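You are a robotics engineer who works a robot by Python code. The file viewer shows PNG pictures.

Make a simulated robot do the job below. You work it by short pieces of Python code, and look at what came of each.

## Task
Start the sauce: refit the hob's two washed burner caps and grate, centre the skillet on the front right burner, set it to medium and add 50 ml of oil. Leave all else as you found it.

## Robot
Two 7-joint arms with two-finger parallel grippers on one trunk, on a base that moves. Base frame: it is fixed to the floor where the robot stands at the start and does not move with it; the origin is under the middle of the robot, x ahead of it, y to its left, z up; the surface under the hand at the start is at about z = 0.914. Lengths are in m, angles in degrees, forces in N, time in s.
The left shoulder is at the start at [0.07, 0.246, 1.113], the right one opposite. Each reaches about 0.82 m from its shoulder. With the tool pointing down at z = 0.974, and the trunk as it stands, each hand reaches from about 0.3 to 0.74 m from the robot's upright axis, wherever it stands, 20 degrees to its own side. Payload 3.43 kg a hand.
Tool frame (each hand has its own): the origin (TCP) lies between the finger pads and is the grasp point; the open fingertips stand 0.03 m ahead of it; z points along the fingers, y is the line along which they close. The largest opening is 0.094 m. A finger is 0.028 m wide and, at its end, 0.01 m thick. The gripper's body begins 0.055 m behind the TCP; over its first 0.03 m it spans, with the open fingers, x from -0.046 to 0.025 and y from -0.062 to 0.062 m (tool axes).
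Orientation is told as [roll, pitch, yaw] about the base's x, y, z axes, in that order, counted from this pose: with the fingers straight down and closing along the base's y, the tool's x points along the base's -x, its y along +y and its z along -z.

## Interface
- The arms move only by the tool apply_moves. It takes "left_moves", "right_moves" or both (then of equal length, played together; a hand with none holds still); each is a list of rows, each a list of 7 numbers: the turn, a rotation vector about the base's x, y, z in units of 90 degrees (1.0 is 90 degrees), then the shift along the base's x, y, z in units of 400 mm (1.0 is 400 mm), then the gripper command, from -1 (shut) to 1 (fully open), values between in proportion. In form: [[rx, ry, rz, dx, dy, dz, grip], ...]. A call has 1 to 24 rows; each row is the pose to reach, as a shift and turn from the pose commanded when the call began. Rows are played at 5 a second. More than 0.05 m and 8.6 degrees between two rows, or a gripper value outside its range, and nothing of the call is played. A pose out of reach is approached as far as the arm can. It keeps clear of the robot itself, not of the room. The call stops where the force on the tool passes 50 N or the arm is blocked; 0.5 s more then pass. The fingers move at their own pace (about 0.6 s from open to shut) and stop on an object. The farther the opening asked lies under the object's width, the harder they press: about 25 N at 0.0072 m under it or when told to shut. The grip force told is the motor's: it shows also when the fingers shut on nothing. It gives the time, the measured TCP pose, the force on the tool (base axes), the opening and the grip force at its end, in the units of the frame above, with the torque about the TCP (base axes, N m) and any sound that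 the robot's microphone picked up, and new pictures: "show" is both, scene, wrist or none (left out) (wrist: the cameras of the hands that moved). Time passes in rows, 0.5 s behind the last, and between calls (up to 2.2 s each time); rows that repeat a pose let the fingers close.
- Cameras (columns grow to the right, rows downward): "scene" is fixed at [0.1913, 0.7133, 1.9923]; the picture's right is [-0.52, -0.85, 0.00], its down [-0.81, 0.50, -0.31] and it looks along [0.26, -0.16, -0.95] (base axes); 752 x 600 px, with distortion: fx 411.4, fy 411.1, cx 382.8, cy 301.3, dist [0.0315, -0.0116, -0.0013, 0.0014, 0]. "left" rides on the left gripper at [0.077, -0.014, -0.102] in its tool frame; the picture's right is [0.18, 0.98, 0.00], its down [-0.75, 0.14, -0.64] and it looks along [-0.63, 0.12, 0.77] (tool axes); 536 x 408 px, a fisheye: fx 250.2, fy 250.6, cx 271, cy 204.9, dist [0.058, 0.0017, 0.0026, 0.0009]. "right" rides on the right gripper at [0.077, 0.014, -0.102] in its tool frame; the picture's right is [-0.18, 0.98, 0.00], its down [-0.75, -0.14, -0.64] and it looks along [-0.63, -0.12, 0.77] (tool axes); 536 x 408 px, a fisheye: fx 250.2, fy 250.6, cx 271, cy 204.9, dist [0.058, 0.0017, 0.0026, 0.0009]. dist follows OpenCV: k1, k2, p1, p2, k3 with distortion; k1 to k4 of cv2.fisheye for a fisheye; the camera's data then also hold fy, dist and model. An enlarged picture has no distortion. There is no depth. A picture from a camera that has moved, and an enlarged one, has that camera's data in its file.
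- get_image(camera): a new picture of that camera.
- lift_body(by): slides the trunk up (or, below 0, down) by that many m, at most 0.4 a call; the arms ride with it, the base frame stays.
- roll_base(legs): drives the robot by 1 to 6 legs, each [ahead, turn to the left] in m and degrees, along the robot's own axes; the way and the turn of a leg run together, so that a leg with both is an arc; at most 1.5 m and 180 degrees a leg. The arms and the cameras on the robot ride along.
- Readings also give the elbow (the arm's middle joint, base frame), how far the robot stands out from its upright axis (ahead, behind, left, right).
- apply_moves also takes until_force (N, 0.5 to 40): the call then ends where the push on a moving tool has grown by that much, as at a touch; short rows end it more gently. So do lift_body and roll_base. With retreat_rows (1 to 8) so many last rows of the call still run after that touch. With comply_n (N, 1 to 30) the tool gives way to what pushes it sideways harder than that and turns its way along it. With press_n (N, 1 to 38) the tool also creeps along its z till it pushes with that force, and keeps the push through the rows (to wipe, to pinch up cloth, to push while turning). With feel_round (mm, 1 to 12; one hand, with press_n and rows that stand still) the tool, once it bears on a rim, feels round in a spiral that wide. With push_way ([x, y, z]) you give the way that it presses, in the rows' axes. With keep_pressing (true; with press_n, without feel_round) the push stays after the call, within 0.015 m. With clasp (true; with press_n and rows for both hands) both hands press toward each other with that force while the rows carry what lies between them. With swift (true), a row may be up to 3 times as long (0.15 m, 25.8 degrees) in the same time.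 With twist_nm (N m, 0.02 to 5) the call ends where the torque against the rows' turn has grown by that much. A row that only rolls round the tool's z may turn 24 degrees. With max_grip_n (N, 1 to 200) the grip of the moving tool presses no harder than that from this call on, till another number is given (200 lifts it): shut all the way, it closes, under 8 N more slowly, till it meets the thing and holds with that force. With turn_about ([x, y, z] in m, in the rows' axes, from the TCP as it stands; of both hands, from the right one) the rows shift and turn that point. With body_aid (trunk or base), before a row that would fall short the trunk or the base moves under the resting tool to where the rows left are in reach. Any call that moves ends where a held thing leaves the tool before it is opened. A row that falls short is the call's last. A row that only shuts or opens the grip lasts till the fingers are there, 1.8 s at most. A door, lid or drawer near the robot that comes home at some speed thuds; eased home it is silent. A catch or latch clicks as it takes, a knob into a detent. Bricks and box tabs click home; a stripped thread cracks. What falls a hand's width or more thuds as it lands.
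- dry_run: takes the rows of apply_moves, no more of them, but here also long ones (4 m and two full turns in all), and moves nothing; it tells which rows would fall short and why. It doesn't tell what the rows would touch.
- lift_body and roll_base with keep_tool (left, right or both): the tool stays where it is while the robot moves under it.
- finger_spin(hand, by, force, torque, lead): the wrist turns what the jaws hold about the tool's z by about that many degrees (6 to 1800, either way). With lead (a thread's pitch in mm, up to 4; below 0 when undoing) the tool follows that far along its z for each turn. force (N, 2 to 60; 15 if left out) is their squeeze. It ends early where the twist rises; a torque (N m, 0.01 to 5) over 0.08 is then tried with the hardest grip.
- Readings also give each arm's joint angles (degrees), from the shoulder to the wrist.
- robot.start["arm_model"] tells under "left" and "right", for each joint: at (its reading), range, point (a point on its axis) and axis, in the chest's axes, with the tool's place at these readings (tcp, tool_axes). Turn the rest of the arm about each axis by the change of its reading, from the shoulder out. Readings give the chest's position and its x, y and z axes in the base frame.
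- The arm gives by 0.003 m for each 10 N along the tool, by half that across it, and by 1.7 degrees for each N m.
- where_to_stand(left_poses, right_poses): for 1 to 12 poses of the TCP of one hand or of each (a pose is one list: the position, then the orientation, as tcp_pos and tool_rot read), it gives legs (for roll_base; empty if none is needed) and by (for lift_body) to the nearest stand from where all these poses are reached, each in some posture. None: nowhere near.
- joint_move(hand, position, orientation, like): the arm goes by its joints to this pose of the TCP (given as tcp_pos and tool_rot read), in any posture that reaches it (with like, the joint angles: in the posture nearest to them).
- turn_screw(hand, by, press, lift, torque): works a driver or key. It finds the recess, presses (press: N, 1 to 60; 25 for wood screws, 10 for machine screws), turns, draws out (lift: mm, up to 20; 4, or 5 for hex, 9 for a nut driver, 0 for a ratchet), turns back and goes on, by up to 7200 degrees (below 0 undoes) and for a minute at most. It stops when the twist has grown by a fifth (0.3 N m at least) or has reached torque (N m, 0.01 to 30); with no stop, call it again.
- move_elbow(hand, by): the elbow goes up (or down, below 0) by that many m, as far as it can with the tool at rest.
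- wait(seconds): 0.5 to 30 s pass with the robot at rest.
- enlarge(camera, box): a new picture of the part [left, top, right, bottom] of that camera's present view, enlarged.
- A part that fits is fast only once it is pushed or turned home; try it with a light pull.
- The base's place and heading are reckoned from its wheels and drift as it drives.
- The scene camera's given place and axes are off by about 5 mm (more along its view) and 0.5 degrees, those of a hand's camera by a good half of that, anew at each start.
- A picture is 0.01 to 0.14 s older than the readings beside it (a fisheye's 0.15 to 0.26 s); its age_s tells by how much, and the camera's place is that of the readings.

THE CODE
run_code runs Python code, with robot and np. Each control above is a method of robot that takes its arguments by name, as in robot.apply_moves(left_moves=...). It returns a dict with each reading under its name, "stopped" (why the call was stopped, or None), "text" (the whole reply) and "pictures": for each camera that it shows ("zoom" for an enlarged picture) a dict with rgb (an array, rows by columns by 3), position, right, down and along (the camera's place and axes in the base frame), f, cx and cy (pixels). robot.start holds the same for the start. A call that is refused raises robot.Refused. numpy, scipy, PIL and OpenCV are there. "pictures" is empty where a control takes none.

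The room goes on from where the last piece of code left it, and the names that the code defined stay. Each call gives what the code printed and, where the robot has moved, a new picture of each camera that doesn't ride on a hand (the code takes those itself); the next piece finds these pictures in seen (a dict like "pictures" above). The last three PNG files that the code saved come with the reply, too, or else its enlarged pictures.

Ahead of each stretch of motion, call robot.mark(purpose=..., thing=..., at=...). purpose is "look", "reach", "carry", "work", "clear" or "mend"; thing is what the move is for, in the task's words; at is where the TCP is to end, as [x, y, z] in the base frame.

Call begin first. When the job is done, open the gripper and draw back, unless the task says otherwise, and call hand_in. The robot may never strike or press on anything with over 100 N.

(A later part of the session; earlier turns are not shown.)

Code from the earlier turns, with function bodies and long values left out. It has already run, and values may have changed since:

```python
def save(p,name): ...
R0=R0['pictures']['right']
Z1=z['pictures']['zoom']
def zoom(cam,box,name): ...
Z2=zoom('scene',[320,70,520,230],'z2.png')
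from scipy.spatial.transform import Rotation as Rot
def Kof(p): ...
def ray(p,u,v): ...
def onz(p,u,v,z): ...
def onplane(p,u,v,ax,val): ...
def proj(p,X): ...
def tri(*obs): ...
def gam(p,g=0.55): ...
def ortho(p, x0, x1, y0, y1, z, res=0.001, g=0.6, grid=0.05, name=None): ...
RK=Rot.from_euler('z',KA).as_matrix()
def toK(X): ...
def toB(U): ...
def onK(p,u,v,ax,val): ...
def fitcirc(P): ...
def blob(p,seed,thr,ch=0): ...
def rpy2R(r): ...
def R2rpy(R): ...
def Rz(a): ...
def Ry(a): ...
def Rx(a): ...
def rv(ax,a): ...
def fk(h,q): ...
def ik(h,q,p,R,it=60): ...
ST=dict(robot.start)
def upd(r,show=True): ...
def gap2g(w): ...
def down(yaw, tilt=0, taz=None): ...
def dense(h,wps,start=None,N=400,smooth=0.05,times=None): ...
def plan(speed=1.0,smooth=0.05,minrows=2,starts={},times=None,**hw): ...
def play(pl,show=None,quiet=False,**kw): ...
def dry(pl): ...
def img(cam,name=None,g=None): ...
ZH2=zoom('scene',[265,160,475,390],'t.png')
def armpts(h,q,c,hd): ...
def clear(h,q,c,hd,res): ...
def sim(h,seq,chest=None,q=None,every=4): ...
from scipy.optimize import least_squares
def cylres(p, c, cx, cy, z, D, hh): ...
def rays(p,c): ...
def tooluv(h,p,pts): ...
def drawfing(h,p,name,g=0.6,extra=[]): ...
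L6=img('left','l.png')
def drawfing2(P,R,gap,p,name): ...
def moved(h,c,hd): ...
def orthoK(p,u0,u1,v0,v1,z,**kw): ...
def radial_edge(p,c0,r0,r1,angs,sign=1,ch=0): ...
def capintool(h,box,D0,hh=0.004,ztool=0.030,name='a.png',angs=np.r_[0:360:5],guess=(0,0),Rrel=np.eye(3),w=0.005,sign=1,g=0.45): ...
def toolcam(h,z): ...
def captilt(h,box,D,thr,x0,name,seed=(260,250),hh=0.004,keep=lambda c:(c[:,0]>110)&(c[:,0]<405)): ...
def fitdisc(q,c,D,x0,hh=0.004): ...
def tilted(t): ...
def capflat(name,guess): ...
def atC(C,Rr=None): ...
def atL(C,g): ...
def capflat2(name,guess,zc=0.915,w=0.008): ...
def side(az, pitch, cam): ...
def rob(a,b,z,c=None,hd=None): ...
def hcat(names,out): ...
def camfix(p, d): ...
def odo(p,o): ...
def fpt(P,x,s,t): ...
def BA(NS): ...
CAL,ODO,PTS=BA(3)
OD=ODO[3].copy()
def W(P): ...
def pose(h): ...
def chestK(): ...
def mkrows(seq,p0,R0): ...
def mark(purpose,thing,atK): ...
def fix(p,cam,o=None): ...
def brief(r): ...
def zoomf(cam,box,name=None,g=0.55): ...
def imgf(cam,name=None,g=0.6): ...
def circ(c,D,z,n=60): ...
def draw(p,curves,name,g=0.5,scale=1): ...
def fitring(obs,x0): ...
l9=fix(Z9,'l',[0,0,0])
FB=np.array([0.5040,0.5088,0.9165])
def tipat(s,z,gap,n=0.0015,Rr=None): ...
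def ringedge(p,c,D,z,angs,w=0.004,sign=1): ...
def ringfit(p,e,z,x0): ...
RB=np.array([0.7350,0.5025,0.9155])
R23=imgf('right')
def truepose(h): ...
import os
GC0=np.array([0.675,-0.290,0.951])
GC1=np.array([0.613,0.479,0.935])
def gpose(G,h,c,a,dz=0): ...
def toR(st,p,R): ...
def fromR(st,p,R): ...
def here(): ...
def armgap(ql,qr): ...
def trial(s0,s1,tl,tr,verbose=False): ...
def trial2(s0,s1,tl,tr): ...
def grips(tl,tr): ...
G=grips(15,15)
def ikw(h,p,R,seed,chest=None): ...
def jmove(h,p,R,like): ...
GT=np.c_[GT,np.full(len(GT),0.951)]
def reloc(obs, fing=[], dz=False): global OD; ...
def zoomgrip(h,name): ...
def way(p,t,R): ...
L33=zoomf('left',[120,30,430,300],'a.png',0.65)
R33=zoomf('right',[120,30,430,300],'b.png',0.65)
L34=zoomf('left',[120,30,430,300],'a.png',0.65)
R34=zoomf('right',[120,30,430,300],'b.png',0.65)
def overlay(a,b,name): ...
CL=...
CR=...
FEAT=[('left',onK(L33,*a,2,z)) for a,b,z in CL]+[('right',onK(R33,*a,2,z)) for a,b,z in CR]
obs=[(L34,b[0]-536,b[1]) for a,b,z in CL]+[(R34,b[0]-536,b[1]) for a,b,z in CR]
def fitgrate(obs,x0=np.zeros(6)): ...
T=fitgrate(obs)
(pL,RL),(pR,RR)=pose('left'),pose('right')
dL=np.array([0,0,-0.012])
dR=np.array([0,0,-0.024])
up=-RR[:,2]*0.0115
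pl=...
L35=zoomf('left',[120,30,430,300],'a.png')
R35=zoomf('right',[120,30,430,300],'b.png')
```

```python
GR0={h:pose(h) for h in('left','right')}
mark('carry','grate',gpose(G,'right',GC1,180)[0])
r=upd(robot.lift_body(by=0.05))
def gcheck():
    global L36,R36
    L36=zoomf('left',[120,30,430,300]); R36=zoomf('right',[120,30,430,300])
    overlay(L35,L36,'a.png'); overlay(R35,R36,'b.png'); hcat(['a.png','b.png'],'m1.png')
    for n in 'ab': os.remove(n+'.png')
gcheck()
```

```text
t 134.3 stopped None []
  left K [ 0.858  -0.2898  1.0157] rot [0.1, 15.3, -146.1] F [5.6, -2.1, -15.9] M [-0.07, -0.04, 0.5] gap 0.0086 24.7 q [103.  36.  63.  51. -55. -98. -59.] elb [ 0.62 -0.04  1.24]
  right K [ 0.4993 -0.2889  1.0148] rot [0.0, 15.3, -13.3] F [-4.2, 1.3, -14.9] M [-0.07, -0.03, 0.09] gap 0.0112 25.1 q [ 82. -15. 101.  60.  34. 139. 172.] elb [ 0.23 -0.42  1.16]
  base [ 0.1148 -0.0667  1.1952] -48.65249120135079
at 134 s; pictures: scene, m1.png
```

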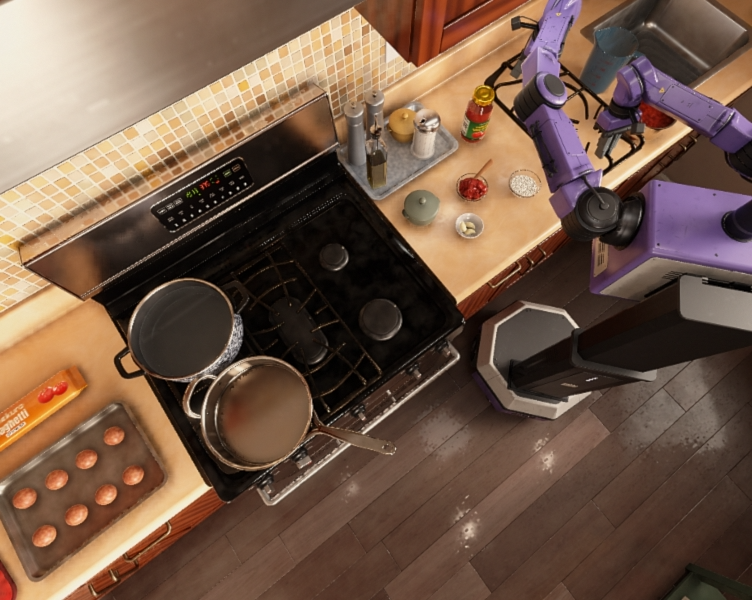

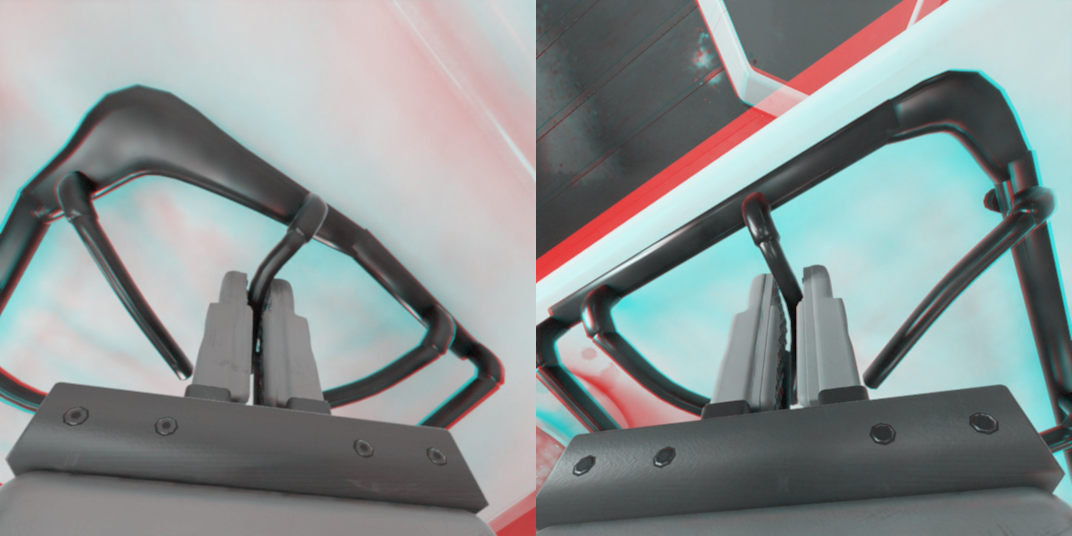

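```python
def legs_path(st,legs,n=12):
    u,v,h=st; out=[(u,v,h)]
    for a,t in legs:
        for i in range(n):
            hm=np.radians(h+t/n/2); u+=a/n*np.cos(hm); v+=a/n*np.sin(hm); h+=t/n; out.append((u,v,h))
    return out
X,e=tri((fix(Z2,'s'),645,337),(fix(R23,'r',[0,0,0]) if False else R23,107/2,176/2)); print('spoon tip',toK(X),e)
X,e=tri((fix(Z2,'s'),613,88),(L6 if False else fix(R0,'r',[0,0,0]),310,262)); 
print('jar',onK(fix(Z2,'s'),568,234,2,.914),[onK(fix(Z2,'s'),613,88,2,z) for z in(1.06,1.08)],'jug',onK(fix(Z1,'s'),455,225,2,.914))
outl=np.array([[u,v] for u in np.linspace(0.44,0.918,25) for v in(-0.177,-0.407)]+[[u,v] for u in(0.44,0.918) for v in np.linspace(-0.177,-0.407,12)])
H0=here(); oR=np.array([toR(H0,np.r_[p,0],np.eye(3))[0] for p in outl])
def sweep(oR,path,things):
    for nm,(c,rad) in things.items():
        d=[np.min(np.linalg.norm((oR@Rz(s[2]).T)[:,:2]+s[:2]-np.array(c),axis=1))-rad for s in path]; print(nm,'min gap %.3f at'%min(d),np.round(path[int(np.argmin(d))],2))
TH={'jar':((0.815,-0.095),0.042),'jug':((0.72,-0.558),0.062),'jughandle':((0.625,-0.60),0.015),'spoon':(tuple(toK(X)[:2]) if False else (0.70,-0.03),0.01),'oil':((0.855,0.256),0.035),'pan handle':((0.234,0.686),0.02)}
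LEG1=[[-0.22,-13],[-0.19,0]]
pa=legs_path(H0,LEG1); sweep(oR,pa,TH); print(pa[-1])
```

```text
spoon tip [ 0.6685 -0.0233  0.9821] [0.0012, 0.0012]
jar [ 0.8124 -0.0888  0.914 ] [array([ 0.8186, -0.0989,  1.06  ]), array([ 0.8068, -0.082 ,  1.08  ])] jug [ 0.7184 -0.556   0.914 ]
jar min gap 0.039 at [  0.09  -0.04 -50.82]
jug min gap 0.089 at [  0.11  -0.07 -48.65]
jughandle min gap 0.178 at [  0.11  -0.07 -48.65]
spoon min gap 0.018 at [ -0.08   0.24 -61.65]
oil min gap 0.295 at [ -0.1    0.28 -61.65]
pan handle min gap 0.567 at [ -0.1    0.28 -61.65]
(np.float64(-0.10081024350851554), np.float64(0.28063994381211155), np.float64(-61.65249120135082))
at 134 s; pictures: none, as the robot has not moved
```

```python
r=upd(robot.lift_body(by=0.062))
if not r['stopped']:
    r=upd(robot.roll_base(legs=LEG1))
gcheck()
```

```text
t 135.8 stopped None []
  left K [ 0.8582 -0.29    1.077 ] rot [0.0, 15.3, -146.1] F [4.4, -1.4, -15.6] M [-0.06, -0.05, 0.47] gap 0.0086 24.6 q [103.  36.  64.  51. -56. -99. -59.] elb [ 0.62 -0.04  1.3 ]
  right K [ 0.4991 -0.2901  1.0772] rot [0.0, 15.3, -13.3] F [-3.9, 0.6, -13.9] M [-0.09, -0.01, 0.22] gap 0.0112 24.7 q [ 82. -15. 101.  60.  34. 139. 172.] elb [ 0.23 -0.42  1.23]
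  base [ 0.1137 -0.0656  1.2564] -48.65249120135079
t 139.4 stopped None []
  left K [ 0.5741 -0.108   1.0763] rot [-0.1, 15.3, -159.1] F [4.3, -2.0, -16.2] M [-0.1, 0.01, 0.39] gap 0.0086 25.6 q [103.  36.  64.  51. -56. -98. -59.] elb [0.39 0.19 1.3 ]
  right K [ 0.2248 -0.0276  1.0766] rot [0.0, 15.5, -26.0] F [-4.8, 1.7, -15.2] M [0.01, 0.0, 0.04] gap 0.0112 25.0 q [ 82. -15. 101.  59.  34. 139. 171.] elb [-0.07 -0.09  1.23]
  base [-0.1006  0.2767  1.2561] -61.5524912013508
at 139 s; pictures: scene, m1.png
```

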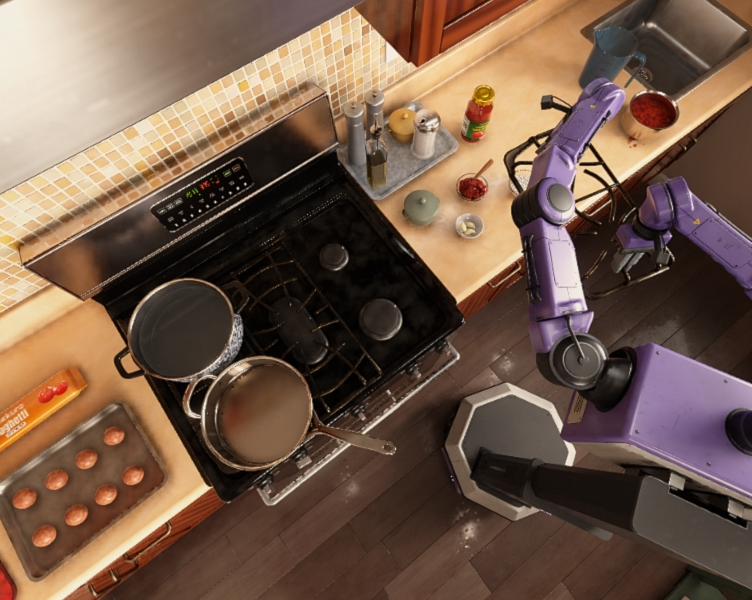

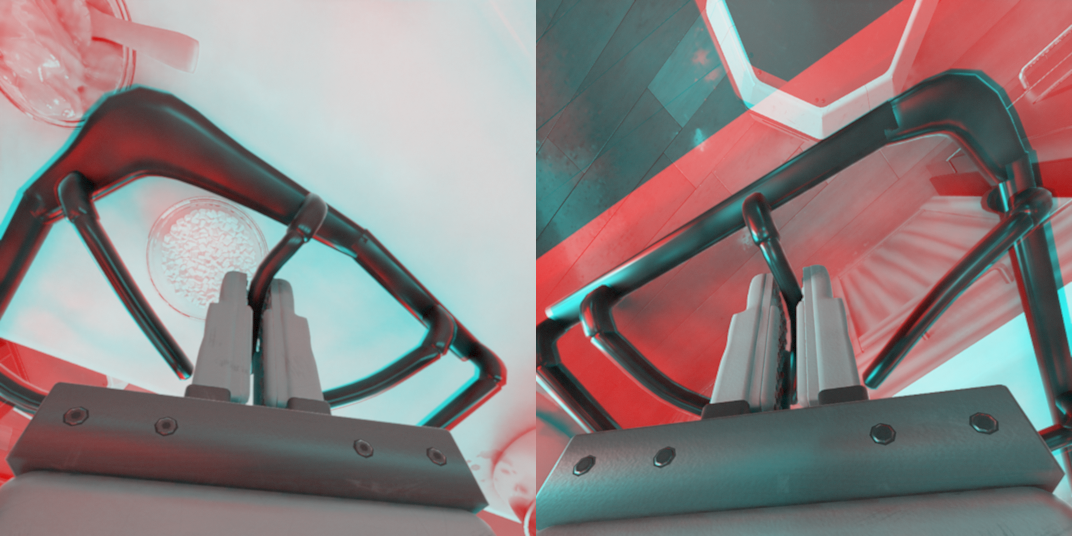

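```python
GCa=GC0+[0.003,-0.001,0]
def gstate():
    (pL,_),(pR,_)=pose('left'),pose('right'); d=pL-pR; d0=GR0['left'][0]-GR0['right'][0]
    a=np.degrees(np.arctan2(d[1],d[0])-np.arctan2(d0[1],d0[0])); c=(pL+pR)/2-Rz(a)@((GR0['left'][0]+GR0['right'][0])/2-GCa); return c,a
def Fk(h): return RK.T@Rz(OD[2])@np.array(ST[h+'_ft_force'])
def inner():
    d=pose('left')[0]-pose('right')[0]; d[2]=0; d/=np.linalg.norm(d); return (Fk('left')-Fk('right'))@d/2,d
def two(c0,targets,spread=0,roll=0):
    # targets: list of (centre, turn about z from now)
    f,d=inner(); n=len(targets); out={}
    for h,sg in(('left',1),('right',-1)):
        p,R=pose(h); out[h]=[]
        for i,(c,a) in enumerate(targets):
            k=min(1,2*(i+1)/n); D=Rz(a)@rv(d,roll*k); out[h].append((c+D@(p-c0+d*sg*spread/2*k),D@R,-1))
    return out
def ease(n):
    w=np.minimum(1,np.minimum(np.arange(n)+1,n-np.arange(n))/4.); return np.cumsum(w)/w.sum()
S1=(0.04,0.38,32); H=here()
cg,ag=gstate(); c1=fromR(H,toR(S1,GC1,np.eye(3))[0],np.eye(3))[0]; c1[2]=cg[2]+0.01; a1=180-S1[2]+H[2]
print(cg,ag,c1,a1,inner())
full=two(cg,[(cg+(c1-cg)*s,(a1-ag)*s) for s in ease(24)]); sim('left',full['left'],every=6); sim('right',full['right'],every=6); dry(full)
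pl=two(cg,[(cg+(c1-cg)*s*0.2,(a1-ag)*s*0.2) for s in ease(14)],spread=inner()[0]/3300)
r=play(pl); print(inner()); gcheck()
```

```text
[ 0.3997 -0.0694  1.06  ] -12.638901180115605 [-0.0373 -0.3013  1.07  ] 86.44750879864921 (np.float64(4.765618313780175), array([ 0.9745, -0.2244,  0.    ]))
0 [ 0.57  -0.107  1.076] [103.  36.  63.  52. -55. -99. -57.] err 0.000 elb [0.4  0.19 1.3 ] {}
6 [ 0.459 -0.089  1.079] [ 112.   38.   56.   76.  -46. -105.  -12.] err 0.000 elb [0.4  0.21 1.33] {}
12 [ 0.294 -0.077  1.082] [ 121.   28.   51.   93.  -31. -101.   32.] err 0.000 elb [0.37 0.18 1.38] {}
18 [ 0.096 -0.095  1.085] [123.   6.  55.  91. -16. -88.  68.] err 0.000 elb [0.27 0.11 1.4 ] {}
23 [-0.027 -0.123  1.086] [122. -12.  58.  78.  -7. -85.  86.] err 0.000 elb [0.19 0.08 1.39] {}
0 [ 0.219 -0.034  1.077] [ 82. -14. 101.  61.  34. 139. 170.] err 0.000 elb [-0.07 -0.1   1.23] {}
6 [ 0.11  -0.169  1.079] [ 89.  12.  92.  79.  40. 137. 139.] err 0.000 elb [-0.18 -0.17  1.25] {}
12 [ 0.024 -0.314  1.082] [ 95.  27.  84.  76.  42. 125.  99.] err 0.000 elb [-0.25 -0.19  1.28] {}
18 [-0.029 -0.431  1.085] [ 95.  31.  83.  62.  46. 109.  62.] err 0.000 elb [-0.27 -0.19  1.28] {}
23 [-0.051 -0.481  1.087] [ 94.  31.  84.  52.  50. 101.  40.] err 0.000 elb [-0.27 -0.19  1.27] {}
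24 rows: every row is in reach
t 142.6 stopped None ["left joints allow a turn about the tool's z of: [160.0, -250.0]", "right joints allow a turn about the tool's z of: [40.0, -330.0]"]
  left K [ 0.487  -0.091   1.0803] rot [-0.1, 15.3, -139.7] F [-1.0, -0.9, -16.1] M [-0.01, -0.08, 0.48] gap 0.0092 25.3 q [ 110.   39.   58.   71.  -49. -104.  -23.] elb [0.4  0.21 1.32]
  right K [ 0.1293 -0.134   1.0818] rot [0.2, 15.0, -6.0] F [0.7, 1.9, -14.1] M [-0.04, 0.0, 0.15] gap 0.0112 25.1 q [ 87.   8.  95.  78.  39. 138. 147.] elb [-0.16 -0.16  1.24]
  base [-0.1037  0.276   1.2564] -61.5524912013508
(np.float64(-1.1163674394722811), array([0.9929, 0.1193, 0.    ]))
at 143 s; pictures: scene, m1.png
```

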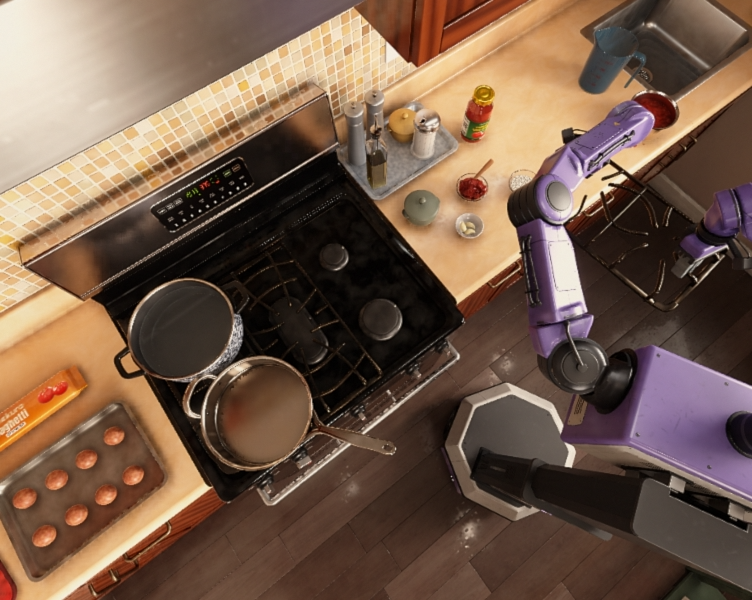

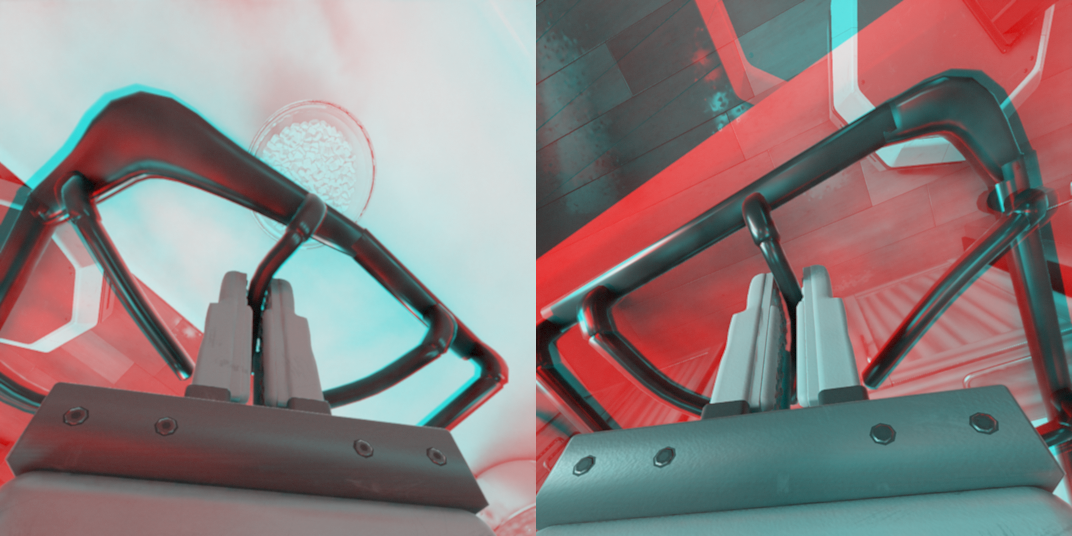

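```python
Lprev,Rprev=L36,R36
cg,ag=gstate()
pl=two(cg,[(cg+(c1-cg)*s*0.45,(a1-ag)*s*0.45) for s in ease(24)],spread=inner()[0]/4000)
r=play(pl); print(inner()); gcheck()
overlay(Lprev,L36,'a.png'); overlay(Rprev,R36,'b.png'); hcat(['a.png','b.png'],'m2.png')
for n in 'ab': os.remove(n+'.png')
```

```text
t 147.9 stopped None ["left joints allow a turn about the tool's z of: [250.0, -180.0]", "right joints allow a turn about the tool's z of: [110.0, -280.0]"]
  left K [ 0.2837 -0.0775  1.0844] rot [-0.2, 15.5, -104.6] F [2.5, 0.5, -15.7] M [-0.01, -0.03, 0.37] gap 0.009 24.9 q [ 122.   28.   51.   93.  -30. -101.   33.] elb [0.35 0.18 1.38]
  right K [ 0.0191 -0.3183  1.0849] rot [0.0, 14.8, 29.9] F [-2.4, 0.3, -13.3] M [0.02, -0.17, 0.22] gap 0.0111 25.0 q [ 95.  28.  85.  76.  42. 124.  97.] elb [-0.26 -0.19  1.28]
  base [-0.1044  0.2777  1.2557] -61.5524912013508
(np.float64(1.7391207856363415), array([0.7395, 0.6731, 0.    ]))
at 148 s; pictures: scene, m1.png, m2.png
```

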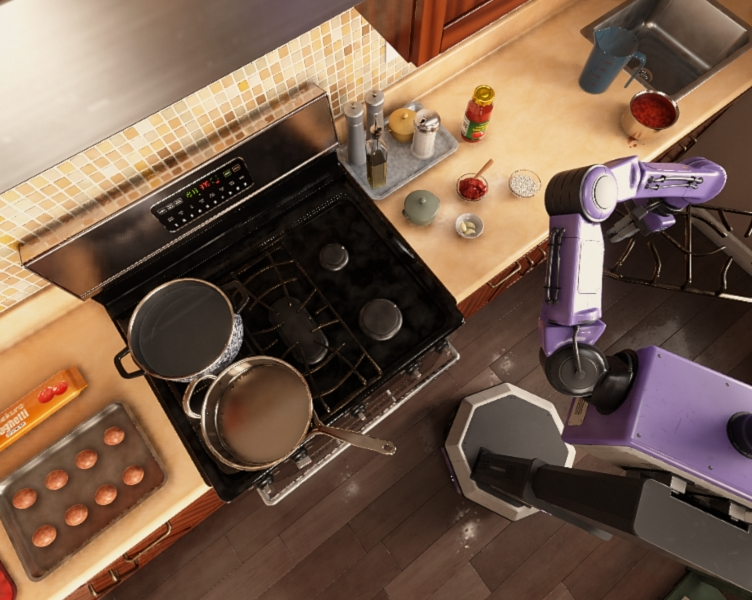

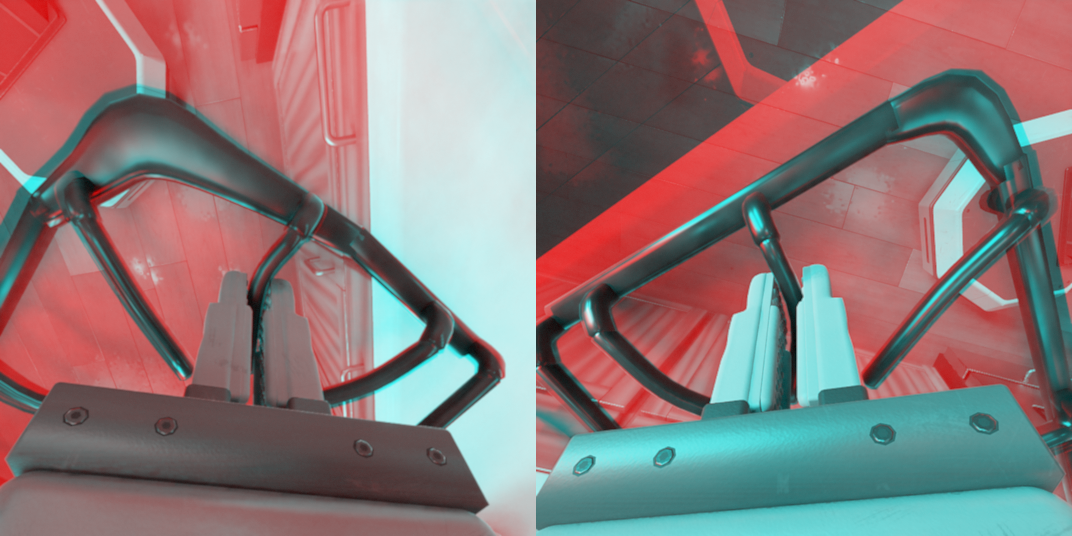

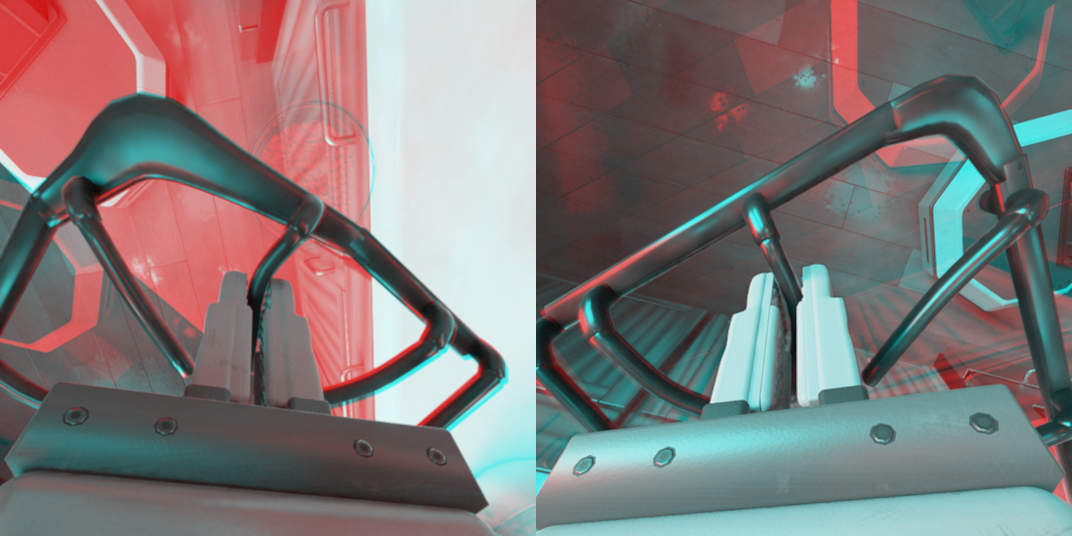

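```python
cg,ag=gstate()
pl=two(cg,[(cg+(c1-cg)*s,(a1-ag)*s) for s in ease(24)],spread=0); dry(pl)
r=play(pl); print(inner(),gstate()); gcheck()
H0=here(); cg,ag=gstate(); oR=np.array([toR(H0,cg+Rz(ag)@(np.r_[p,0]-GC0),np.eye(3))[0] for p in outl])
d=np.array(S1[:2])-H0[:2]; print(np.degrees(np.arctan2(d[1],d[0])),np.linalg.norm(d))
pa=legs_path(H0,[[0,32-H0[2]],[0.175,0]]); sweep(oR,pa,TH); print(pa[-1])
```

```text
24 rows: every row is in reach
t 153.1 stopped None ["left joints allow a turn about the tool's z of: [320.0, -40.0]", "right joints allow a turn about the tool's z of: [140.0, -210.0]"]
  left K [-0.028  -0.124   1.0873] rot [0.2, 15.2, -60.9] F [1.4, -3.9, -15.2] M [-0.17, -0.08, 0.26] gap 0.009 24.8 q [124. -13.  57.  78.  -6. -85.  85.] elb [0.18 0.09 1.39]
  right K [-0.0528 -0.4834  1.0841] rot [0.0, 14.3, 73.6] F [-2.5, 3.5, -14.2] M [0.23, -0.02, 0.21] gap 0.0111 25.2 q [ 94.  29.  83.  49.  51. 101.  39.] elb [-0.26 -0.19  1.27]
  base [-0.1069  0.2762  1.2569] -61.5524912013508
(np.float64(-3.730390810973802), array([0.0688, 0.9976, 0.    ])) (array([-0.0388, -0.3032,  1.0693]), np.float64(86.38423955584277))
35.22546149146625 0.17987371833312327
jar min gap 0.116 at [-0.11  0.28 -6.98]
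jug min gap 0.275 at [ -0.11   0.28 -30.37]
jughandle min gap 0.292 at [ -0.11   0.28 -30.37]
spoon min gap 0.030 at [-0.11  0.28  0.82]
oil min gap 0.056 at [ 0.    0.35 32.  ]
pan handle min gap 0.135 at [-0.02  0.33 32.  ]
(np.float64(0.04147161632057206), np.float64(0.36898554013865054), np.float64(31.999999999999993))
at 153 s; pictures: scene, m1.png
```

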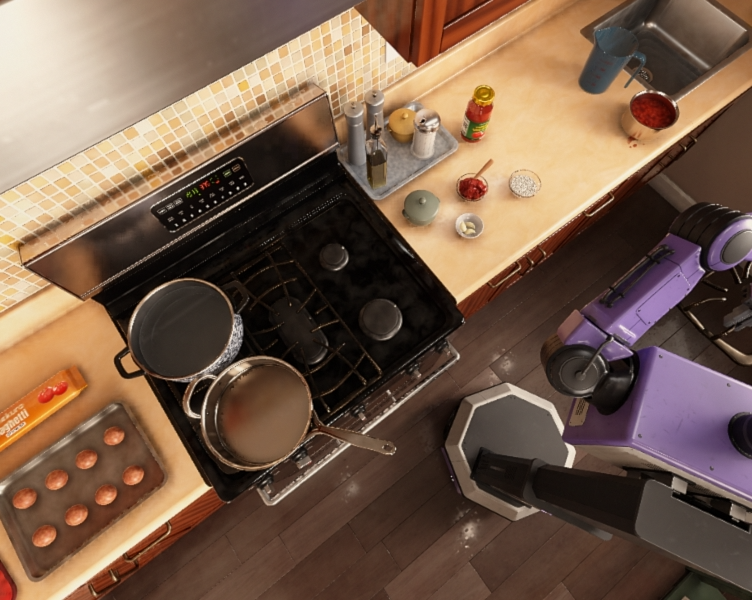

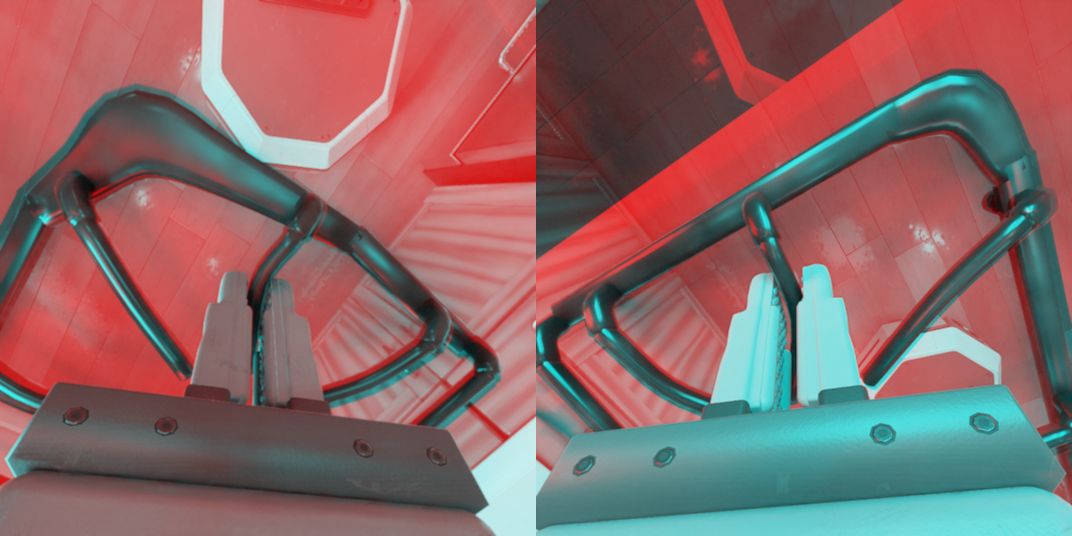

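```python
r=upd(robot.roll_base(legs=[[0,95]])); print(inner(),gstate()); gcheck()
S37=zoomf('scene',[330,170,530,400]); cg,ag=gstate()
orthoK(S37,0.18,0.75,0.20,0.56,cg[2]+0.002,res=0.0006,grid=0.02,name='a.png',g=0.45)
def gtips(): cg,ag=gstate(); return (GT-GC0)@Rz(ag).T+cg
print(gtips())
L37=imgf('left'); R37=imgf('right')
known=[circ(FB,0.097,0.921),circ(RB,0.0615,0.921),[PTS[k] for k in('ignR','ignF','knob','spout','knobR','knob2')]]
draw(L37,known,'c.png',scale=1.5); draw(R37,known,'d.png',scale=1.5); hcat(['c.png','d.png'],'m2.png')
for n in 'cd': os.remove(n+'.png')
```

```text
t 157.8 stopped None []
  left K [0.2862 0.4044 1.0861] rot [0.1, 15.3, 35.6] F [4.8, 1.4, -16.1] M [0.11, -0.17, 0.13] gap 0.009 25.0 q [124. -13.  57.  78.  -6. -85.  85.] elb [0.06 0.59 1.39]
  right K [0.6448 0.4209 1.084 ] rot [0.3, 14.5, 170.2] F [-3.7, -0.7, -15.3] M [0.04, 0.13, 0.24] gap 0.0111 25.4 q [ 94.  29.  83.  49.  51. 101.  39.] elb [0.38 0.18 1.27]
  base [-0.1011  0.2811  1.2564] 34.84750879864921
(np.float64(-4.350619075925009), array([-0.9989, -0.046 ,  0.    ])) (array([0.4648, 0.4141, 1.0686]), np.float64(-177.0310875286709))
[[0.6147 0.4409 1.0686]
 [0.6075 0.4045 1.0686]
 [0.6162 0.469  1.0686]
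 [0.5933 0.4658 1.0686]
 [0.5539 0.4738 1.0686]
 [0.5409 0.4541 1.0686]
 [0.5383 0.4269 1.0686]
 [0.5554 0.4058 1.0686]
 [0.3694 0.4001 1.0686]
 [0.3305 0.3981 1.0686]
 [0.3125 0.4162 1.0686]
 [0.3087 0.4511 1.0686]
 [0.3271 0.464  1.0686]
 [0.3671 0.4651 1.0686]
 [0.3881 0.4652 1.0686]
 [0.3885 0.4382 1.0686]]
at 158 s; pictures: scene, m1.png, a.png, m2.png
```

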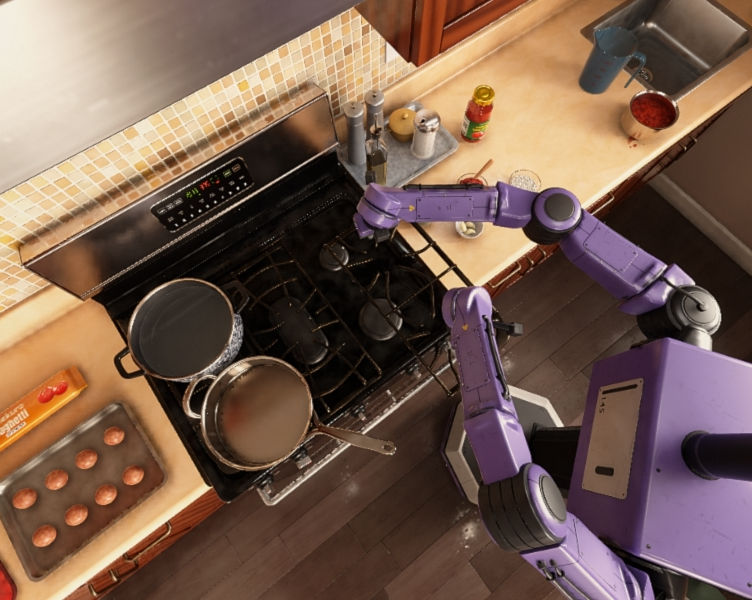

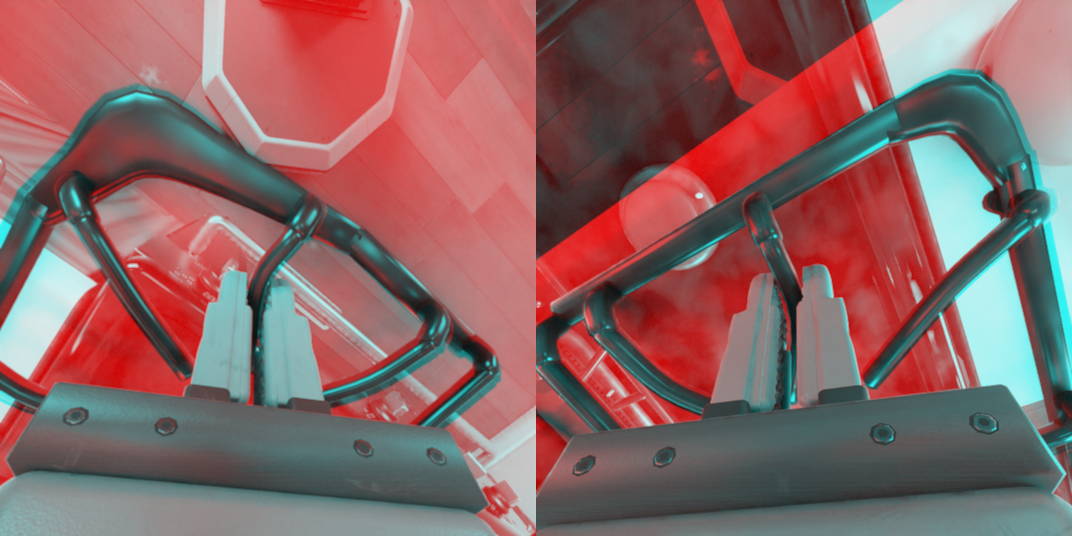

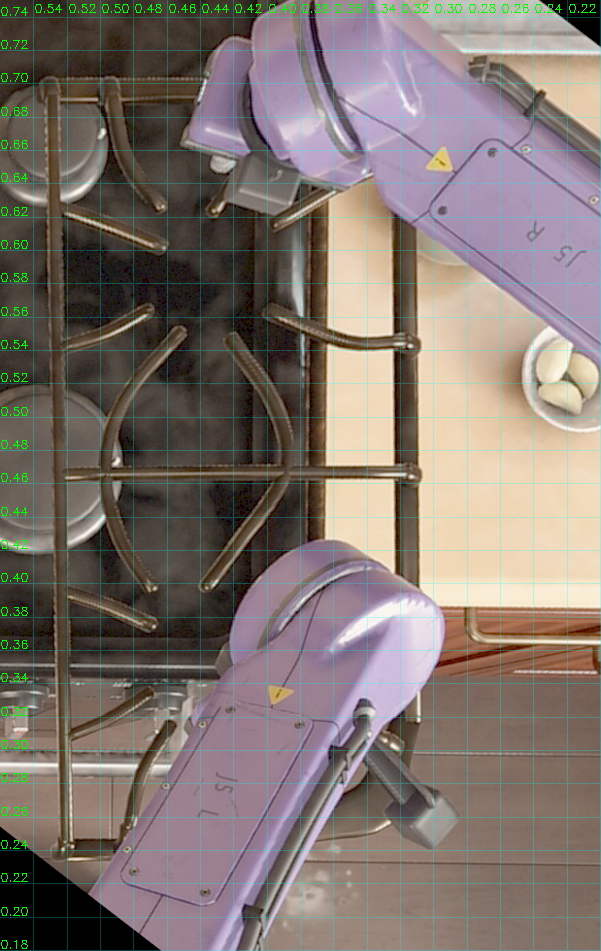

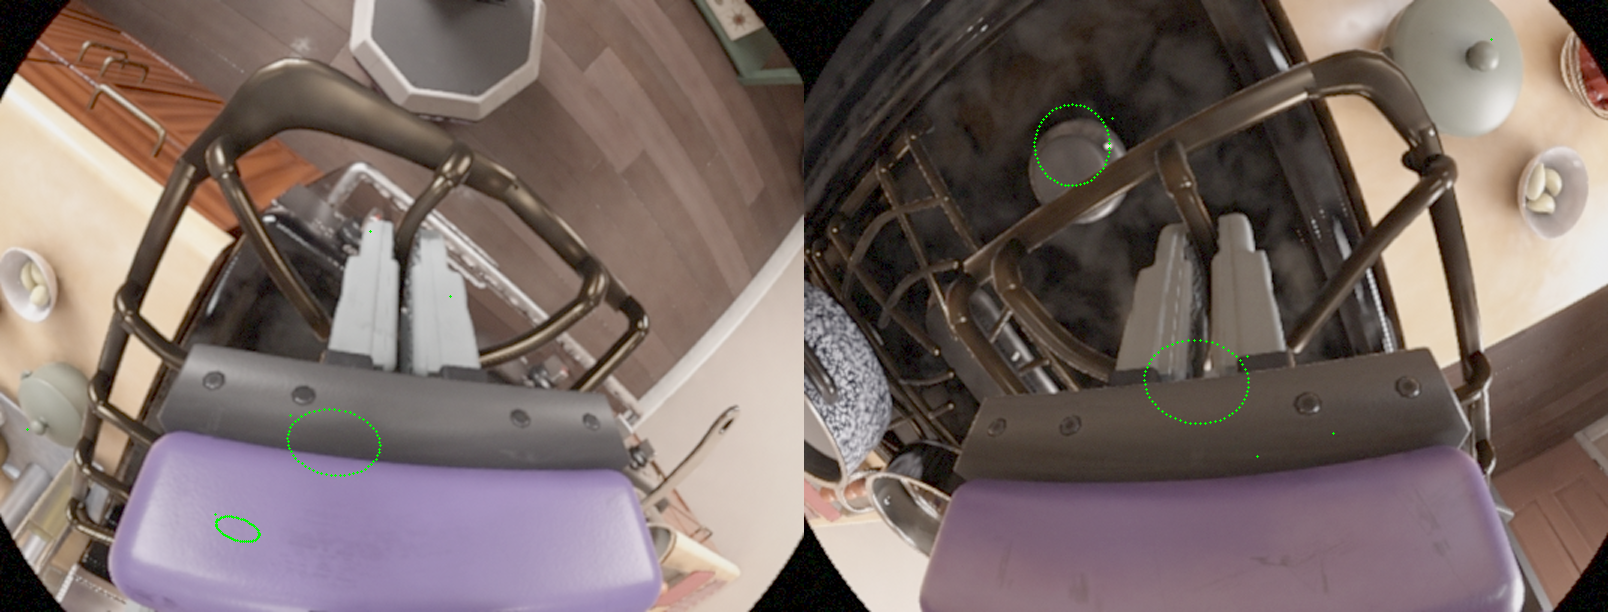

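```python
seenT={0:(0.622,0.433),1:(0.614,0.395),2:(0.625,0.463),3:(0.602,0.462),4:(0.564,0.470),5:(0.552,0.451),6:(0.548,0.422),7:(0.564,0.400),11:(0.317,0.457),12:(0.335,0.469),13:(0.374,0.468),14:(0.397,0.468),15:(0.397,0.437)}
B=gtips()
reloc([],[(S37,*proj(S37,toB([*q,B[i][2]+0.002]))[0],B[i]+[0,0,0.002]) for i,q in seenT.items()])
print(gstate())
sH=fix(ZH2,'s')
# height of the middle grate: its front right knee in the scene and left hand pictures
kn=proj(sH,toB([0.3865,0.599,0.912]))[0]
X,e=tri((sH,*kn),(l9,471,160)); print('knee',toK(X),e)
X,e=tri((sH,*proj(sH,toB([0.570,0.600,0.912]))[0]),(l9,372,394)); print('joint',toK(X),e)
X,e=tri((sH,*proj(sH,toB([0.455,0.600,0.912]))[0]),(l9,430,266)); print('joint',toK(X),e)
a=orthoK(sH,0.34,0.92,0.52,0.70,0.94,res=0.0005,grid=0.02,g=0.42); b=orthoK(sH,0.34,0.92,0.30,0.70,0.905,res=0.0005,grid=0.02,g=0.42); save(np.concatenate([a,b],1),'a.png')
```

```text
reloc [-0.0103  0.0163 -2.2314  0.    ] rms 0.0011005600662336037
OD [ 0.0132  0.0066 -1.0839] (np.float64(-0.0986267447139598), np.float64(0.3020888766257708), np.float64(32.61609986568361))
(array([0.4721, 0.413 , 1.0687]), np.float64(-179.26249646163646))
knee [0.3833 0.6012 0.9378] [0.0004, 0.0004]
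joint [0.562  0.6024 0.9413] [0.0002, 0.0002]
joint [0.4494 0.6027 0.9419] [0.0004, 0.0004]
at 158 s; pictures: a.png
```

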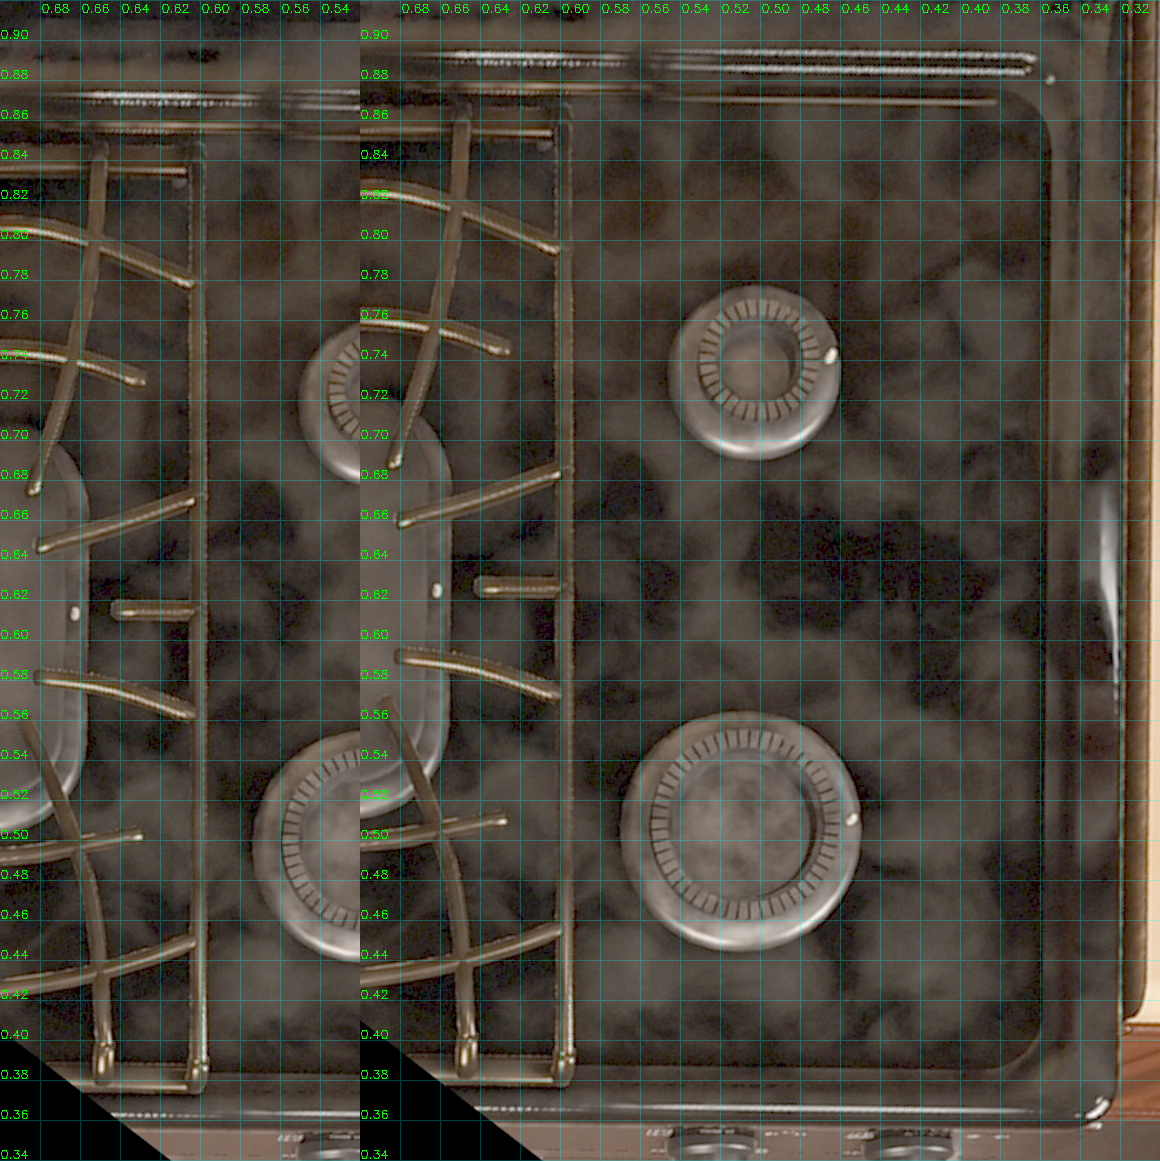

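```python
GC1=np.array([0.617,0.479,0.938])
r=upd(robot.roll_base(legs=[[0.16,-1.3]]),False); print(gstate())
def gview(name='a.png',z=None):
    global S38
    S38=zoomf('scene',[265,160,475,390]); cg,ag=gstate(); z=cg[2]+0.001 if z is None else z
    orthoK(S38,0.34,0.90,0.32,0.66,z,res=0.0005,grid=0.02,name=name,g=0.45); print('z',z,gstate(),inner()[0])
cg,ag=gstate()
if not r['stopped'] and abs(cg[1]-0.479)<0.025:
    r=upd(robot.lift_body(by=-0.075))
gview(); gcheck()
```

```text
(array([0.6075, 0.4843, 1.0694]), np.float64(179.40914150902648))
t 161.7 stopped None []
  left K [0.4297 0.4852 1.0118] rot [0.2, 15.3, 34.1] F [-0.7, 0.5, -16.5] M [0.12, -0.09, 0.3] gap 0.0091 25.3 q [123. -13.  57.  78.  -6. -86.  85.] elb [0.21 0.68 1.32]
  right K [0.7883 0.4805 1.0081] rot [0.2, 14.4, 169.2] F [-0.5, -0.9, -14.7] M [0.03, -0.01, 0.06] gap 0.0111 24.8 q [ 94.  29.  84.  49.  50. 102.  38.] elb [0.51 0.25 1.2 ]
  base [0.0343 0.3875 1.1802] 31.516099865683607
z 0.99455 (array([0.6084, 0.4844, 0.9936]), np.float64(179.56877824934713)) 0.022303903224019796
at 162 s; pictures: scene, m1.png
```

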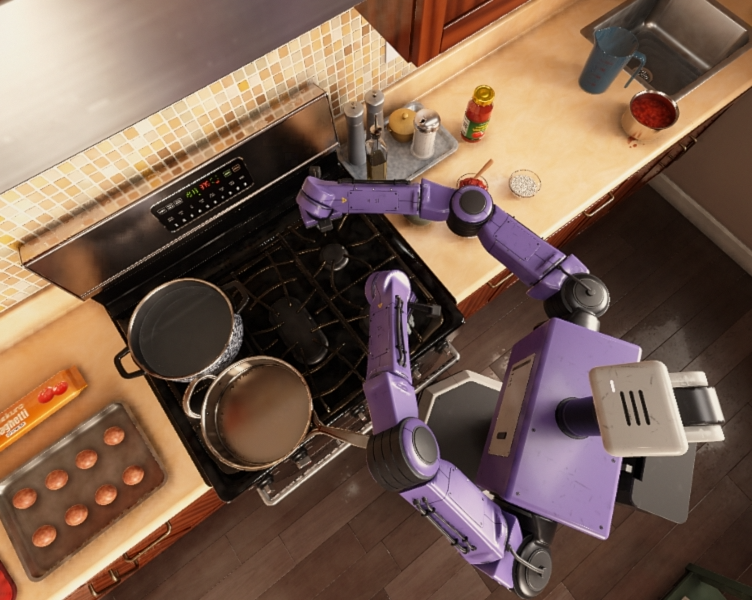

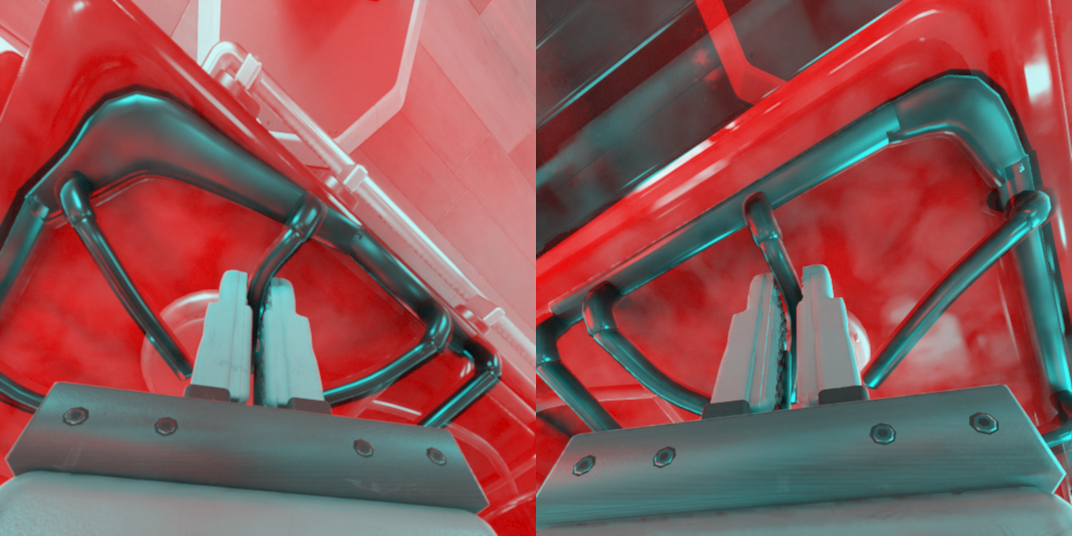

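```python
gview('g.png',z=0.996)
save(gam(L36,.5),'a.png'); save(gam(R36,.5),'b.png'); hcat(['a.png','b.png'],'m2.png')
for n in 'ab': os.remove(n+'.png')
```

```text
z 0.996 (array([0.6084, 0.4844, 0.9936]), np.float64(179.56877824934713)) 0.022303903224019796
at 162 s; pictures: g.png, m2.png
```

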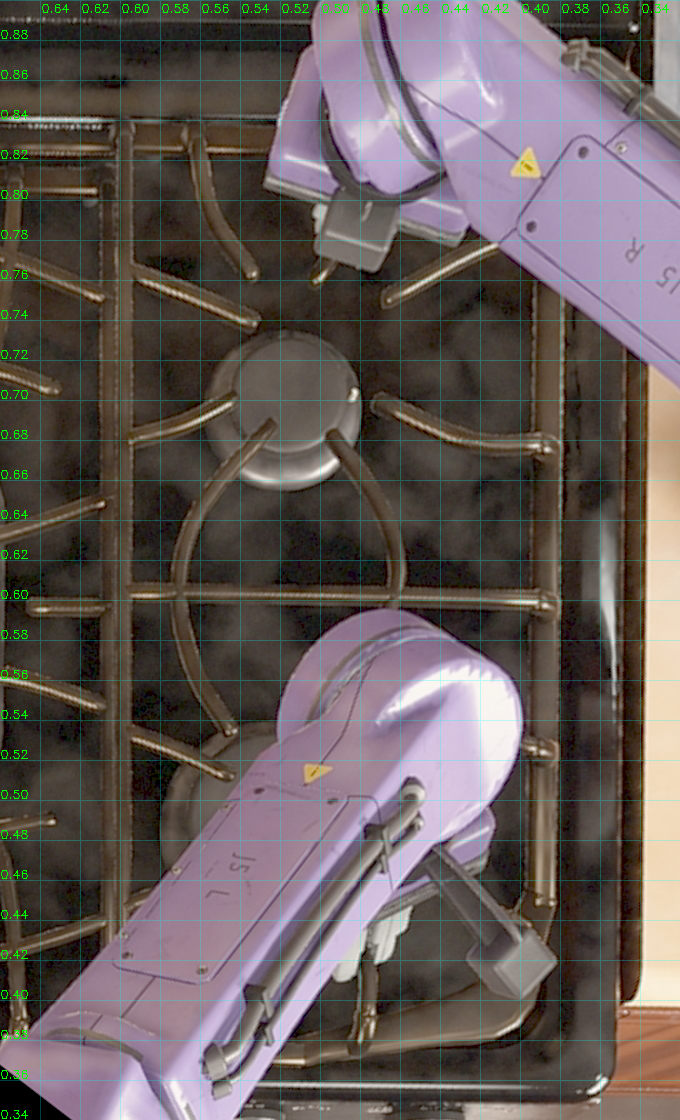

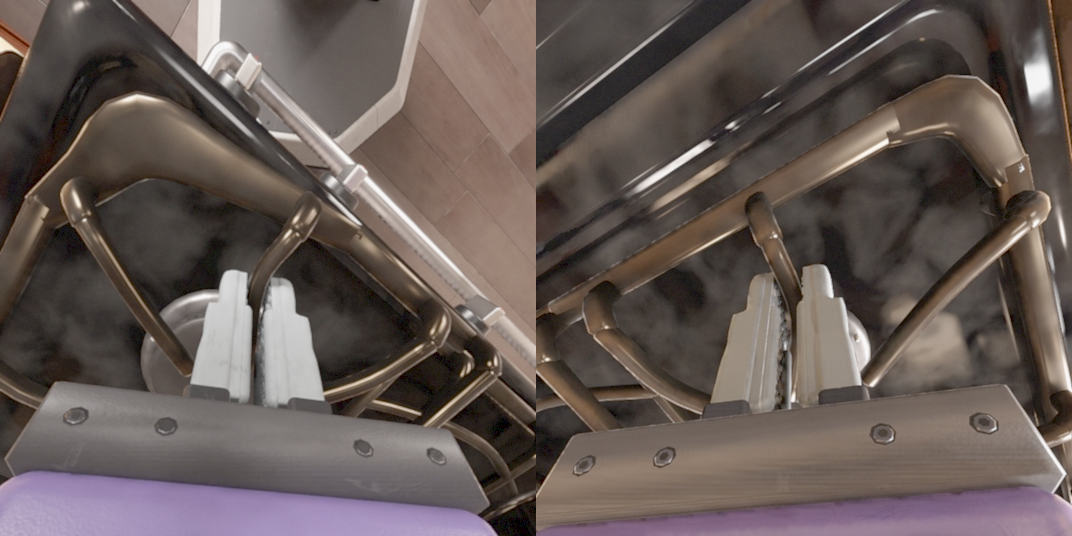

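```python
cg,ag=gstate(); dxy=np.array([0.009,-0.0082,0]); n=12
pl=two(cg,[(cg+dxy*min(1,2.2*s)+[0,0,-0.037*s**1.3],0) for s in ease(n)],roll=1.5); dry(pl)
r=play(pl)
cg,ag=gstate(); gview('g.png',z=cg[2])
L38=zoomf('left',[120,30,470,300],'a.png',.5); R38=zoomf('right',[80,30,430,300],'b.png',.5); hcat(['a.png','b.png'],'m2.png')
for n in 'ab': os.remove(n+'.png')
```

```text
12 rows: every row is in reach
t 164.4 stopped None ["left joints allow a turn about the tool's z of: [310.0, -30.0]", "right joints allow a turn about the tool's z of: [140.0, -210.0]"]
  left K [0.4378 0.479  0.9749] rot [-1.0, 16.0, 33.8] F [-2.1, 0.9, -16.5] M [0.12, -0.04, 0.3] gap 0.0091 25.3 q [118. -16.  55.  74.  -7. -82.  82.] elb [0.23 0.67 1.3 ]
  right K [0.7971 0.4738 0.9712] rot [2.1, 14.8, 169.8] F [2.4, -0.6, -14.2] M [0.03, 0.0, 0.1] gap 0.0111 24.8 q [90. 27. 84. 44. 50. 98. 38.] elb [0.5  0.26 1.18]
  base [0.0348 0.3877 1.1802] 31.516099865683607
z 0.95665 (array([0.6169, 0.4779, 0.9567]), np.float64(179.5089443044934)) 2.1547567002126518
at 164 s; pictures: scene, g.png, m2.png
```

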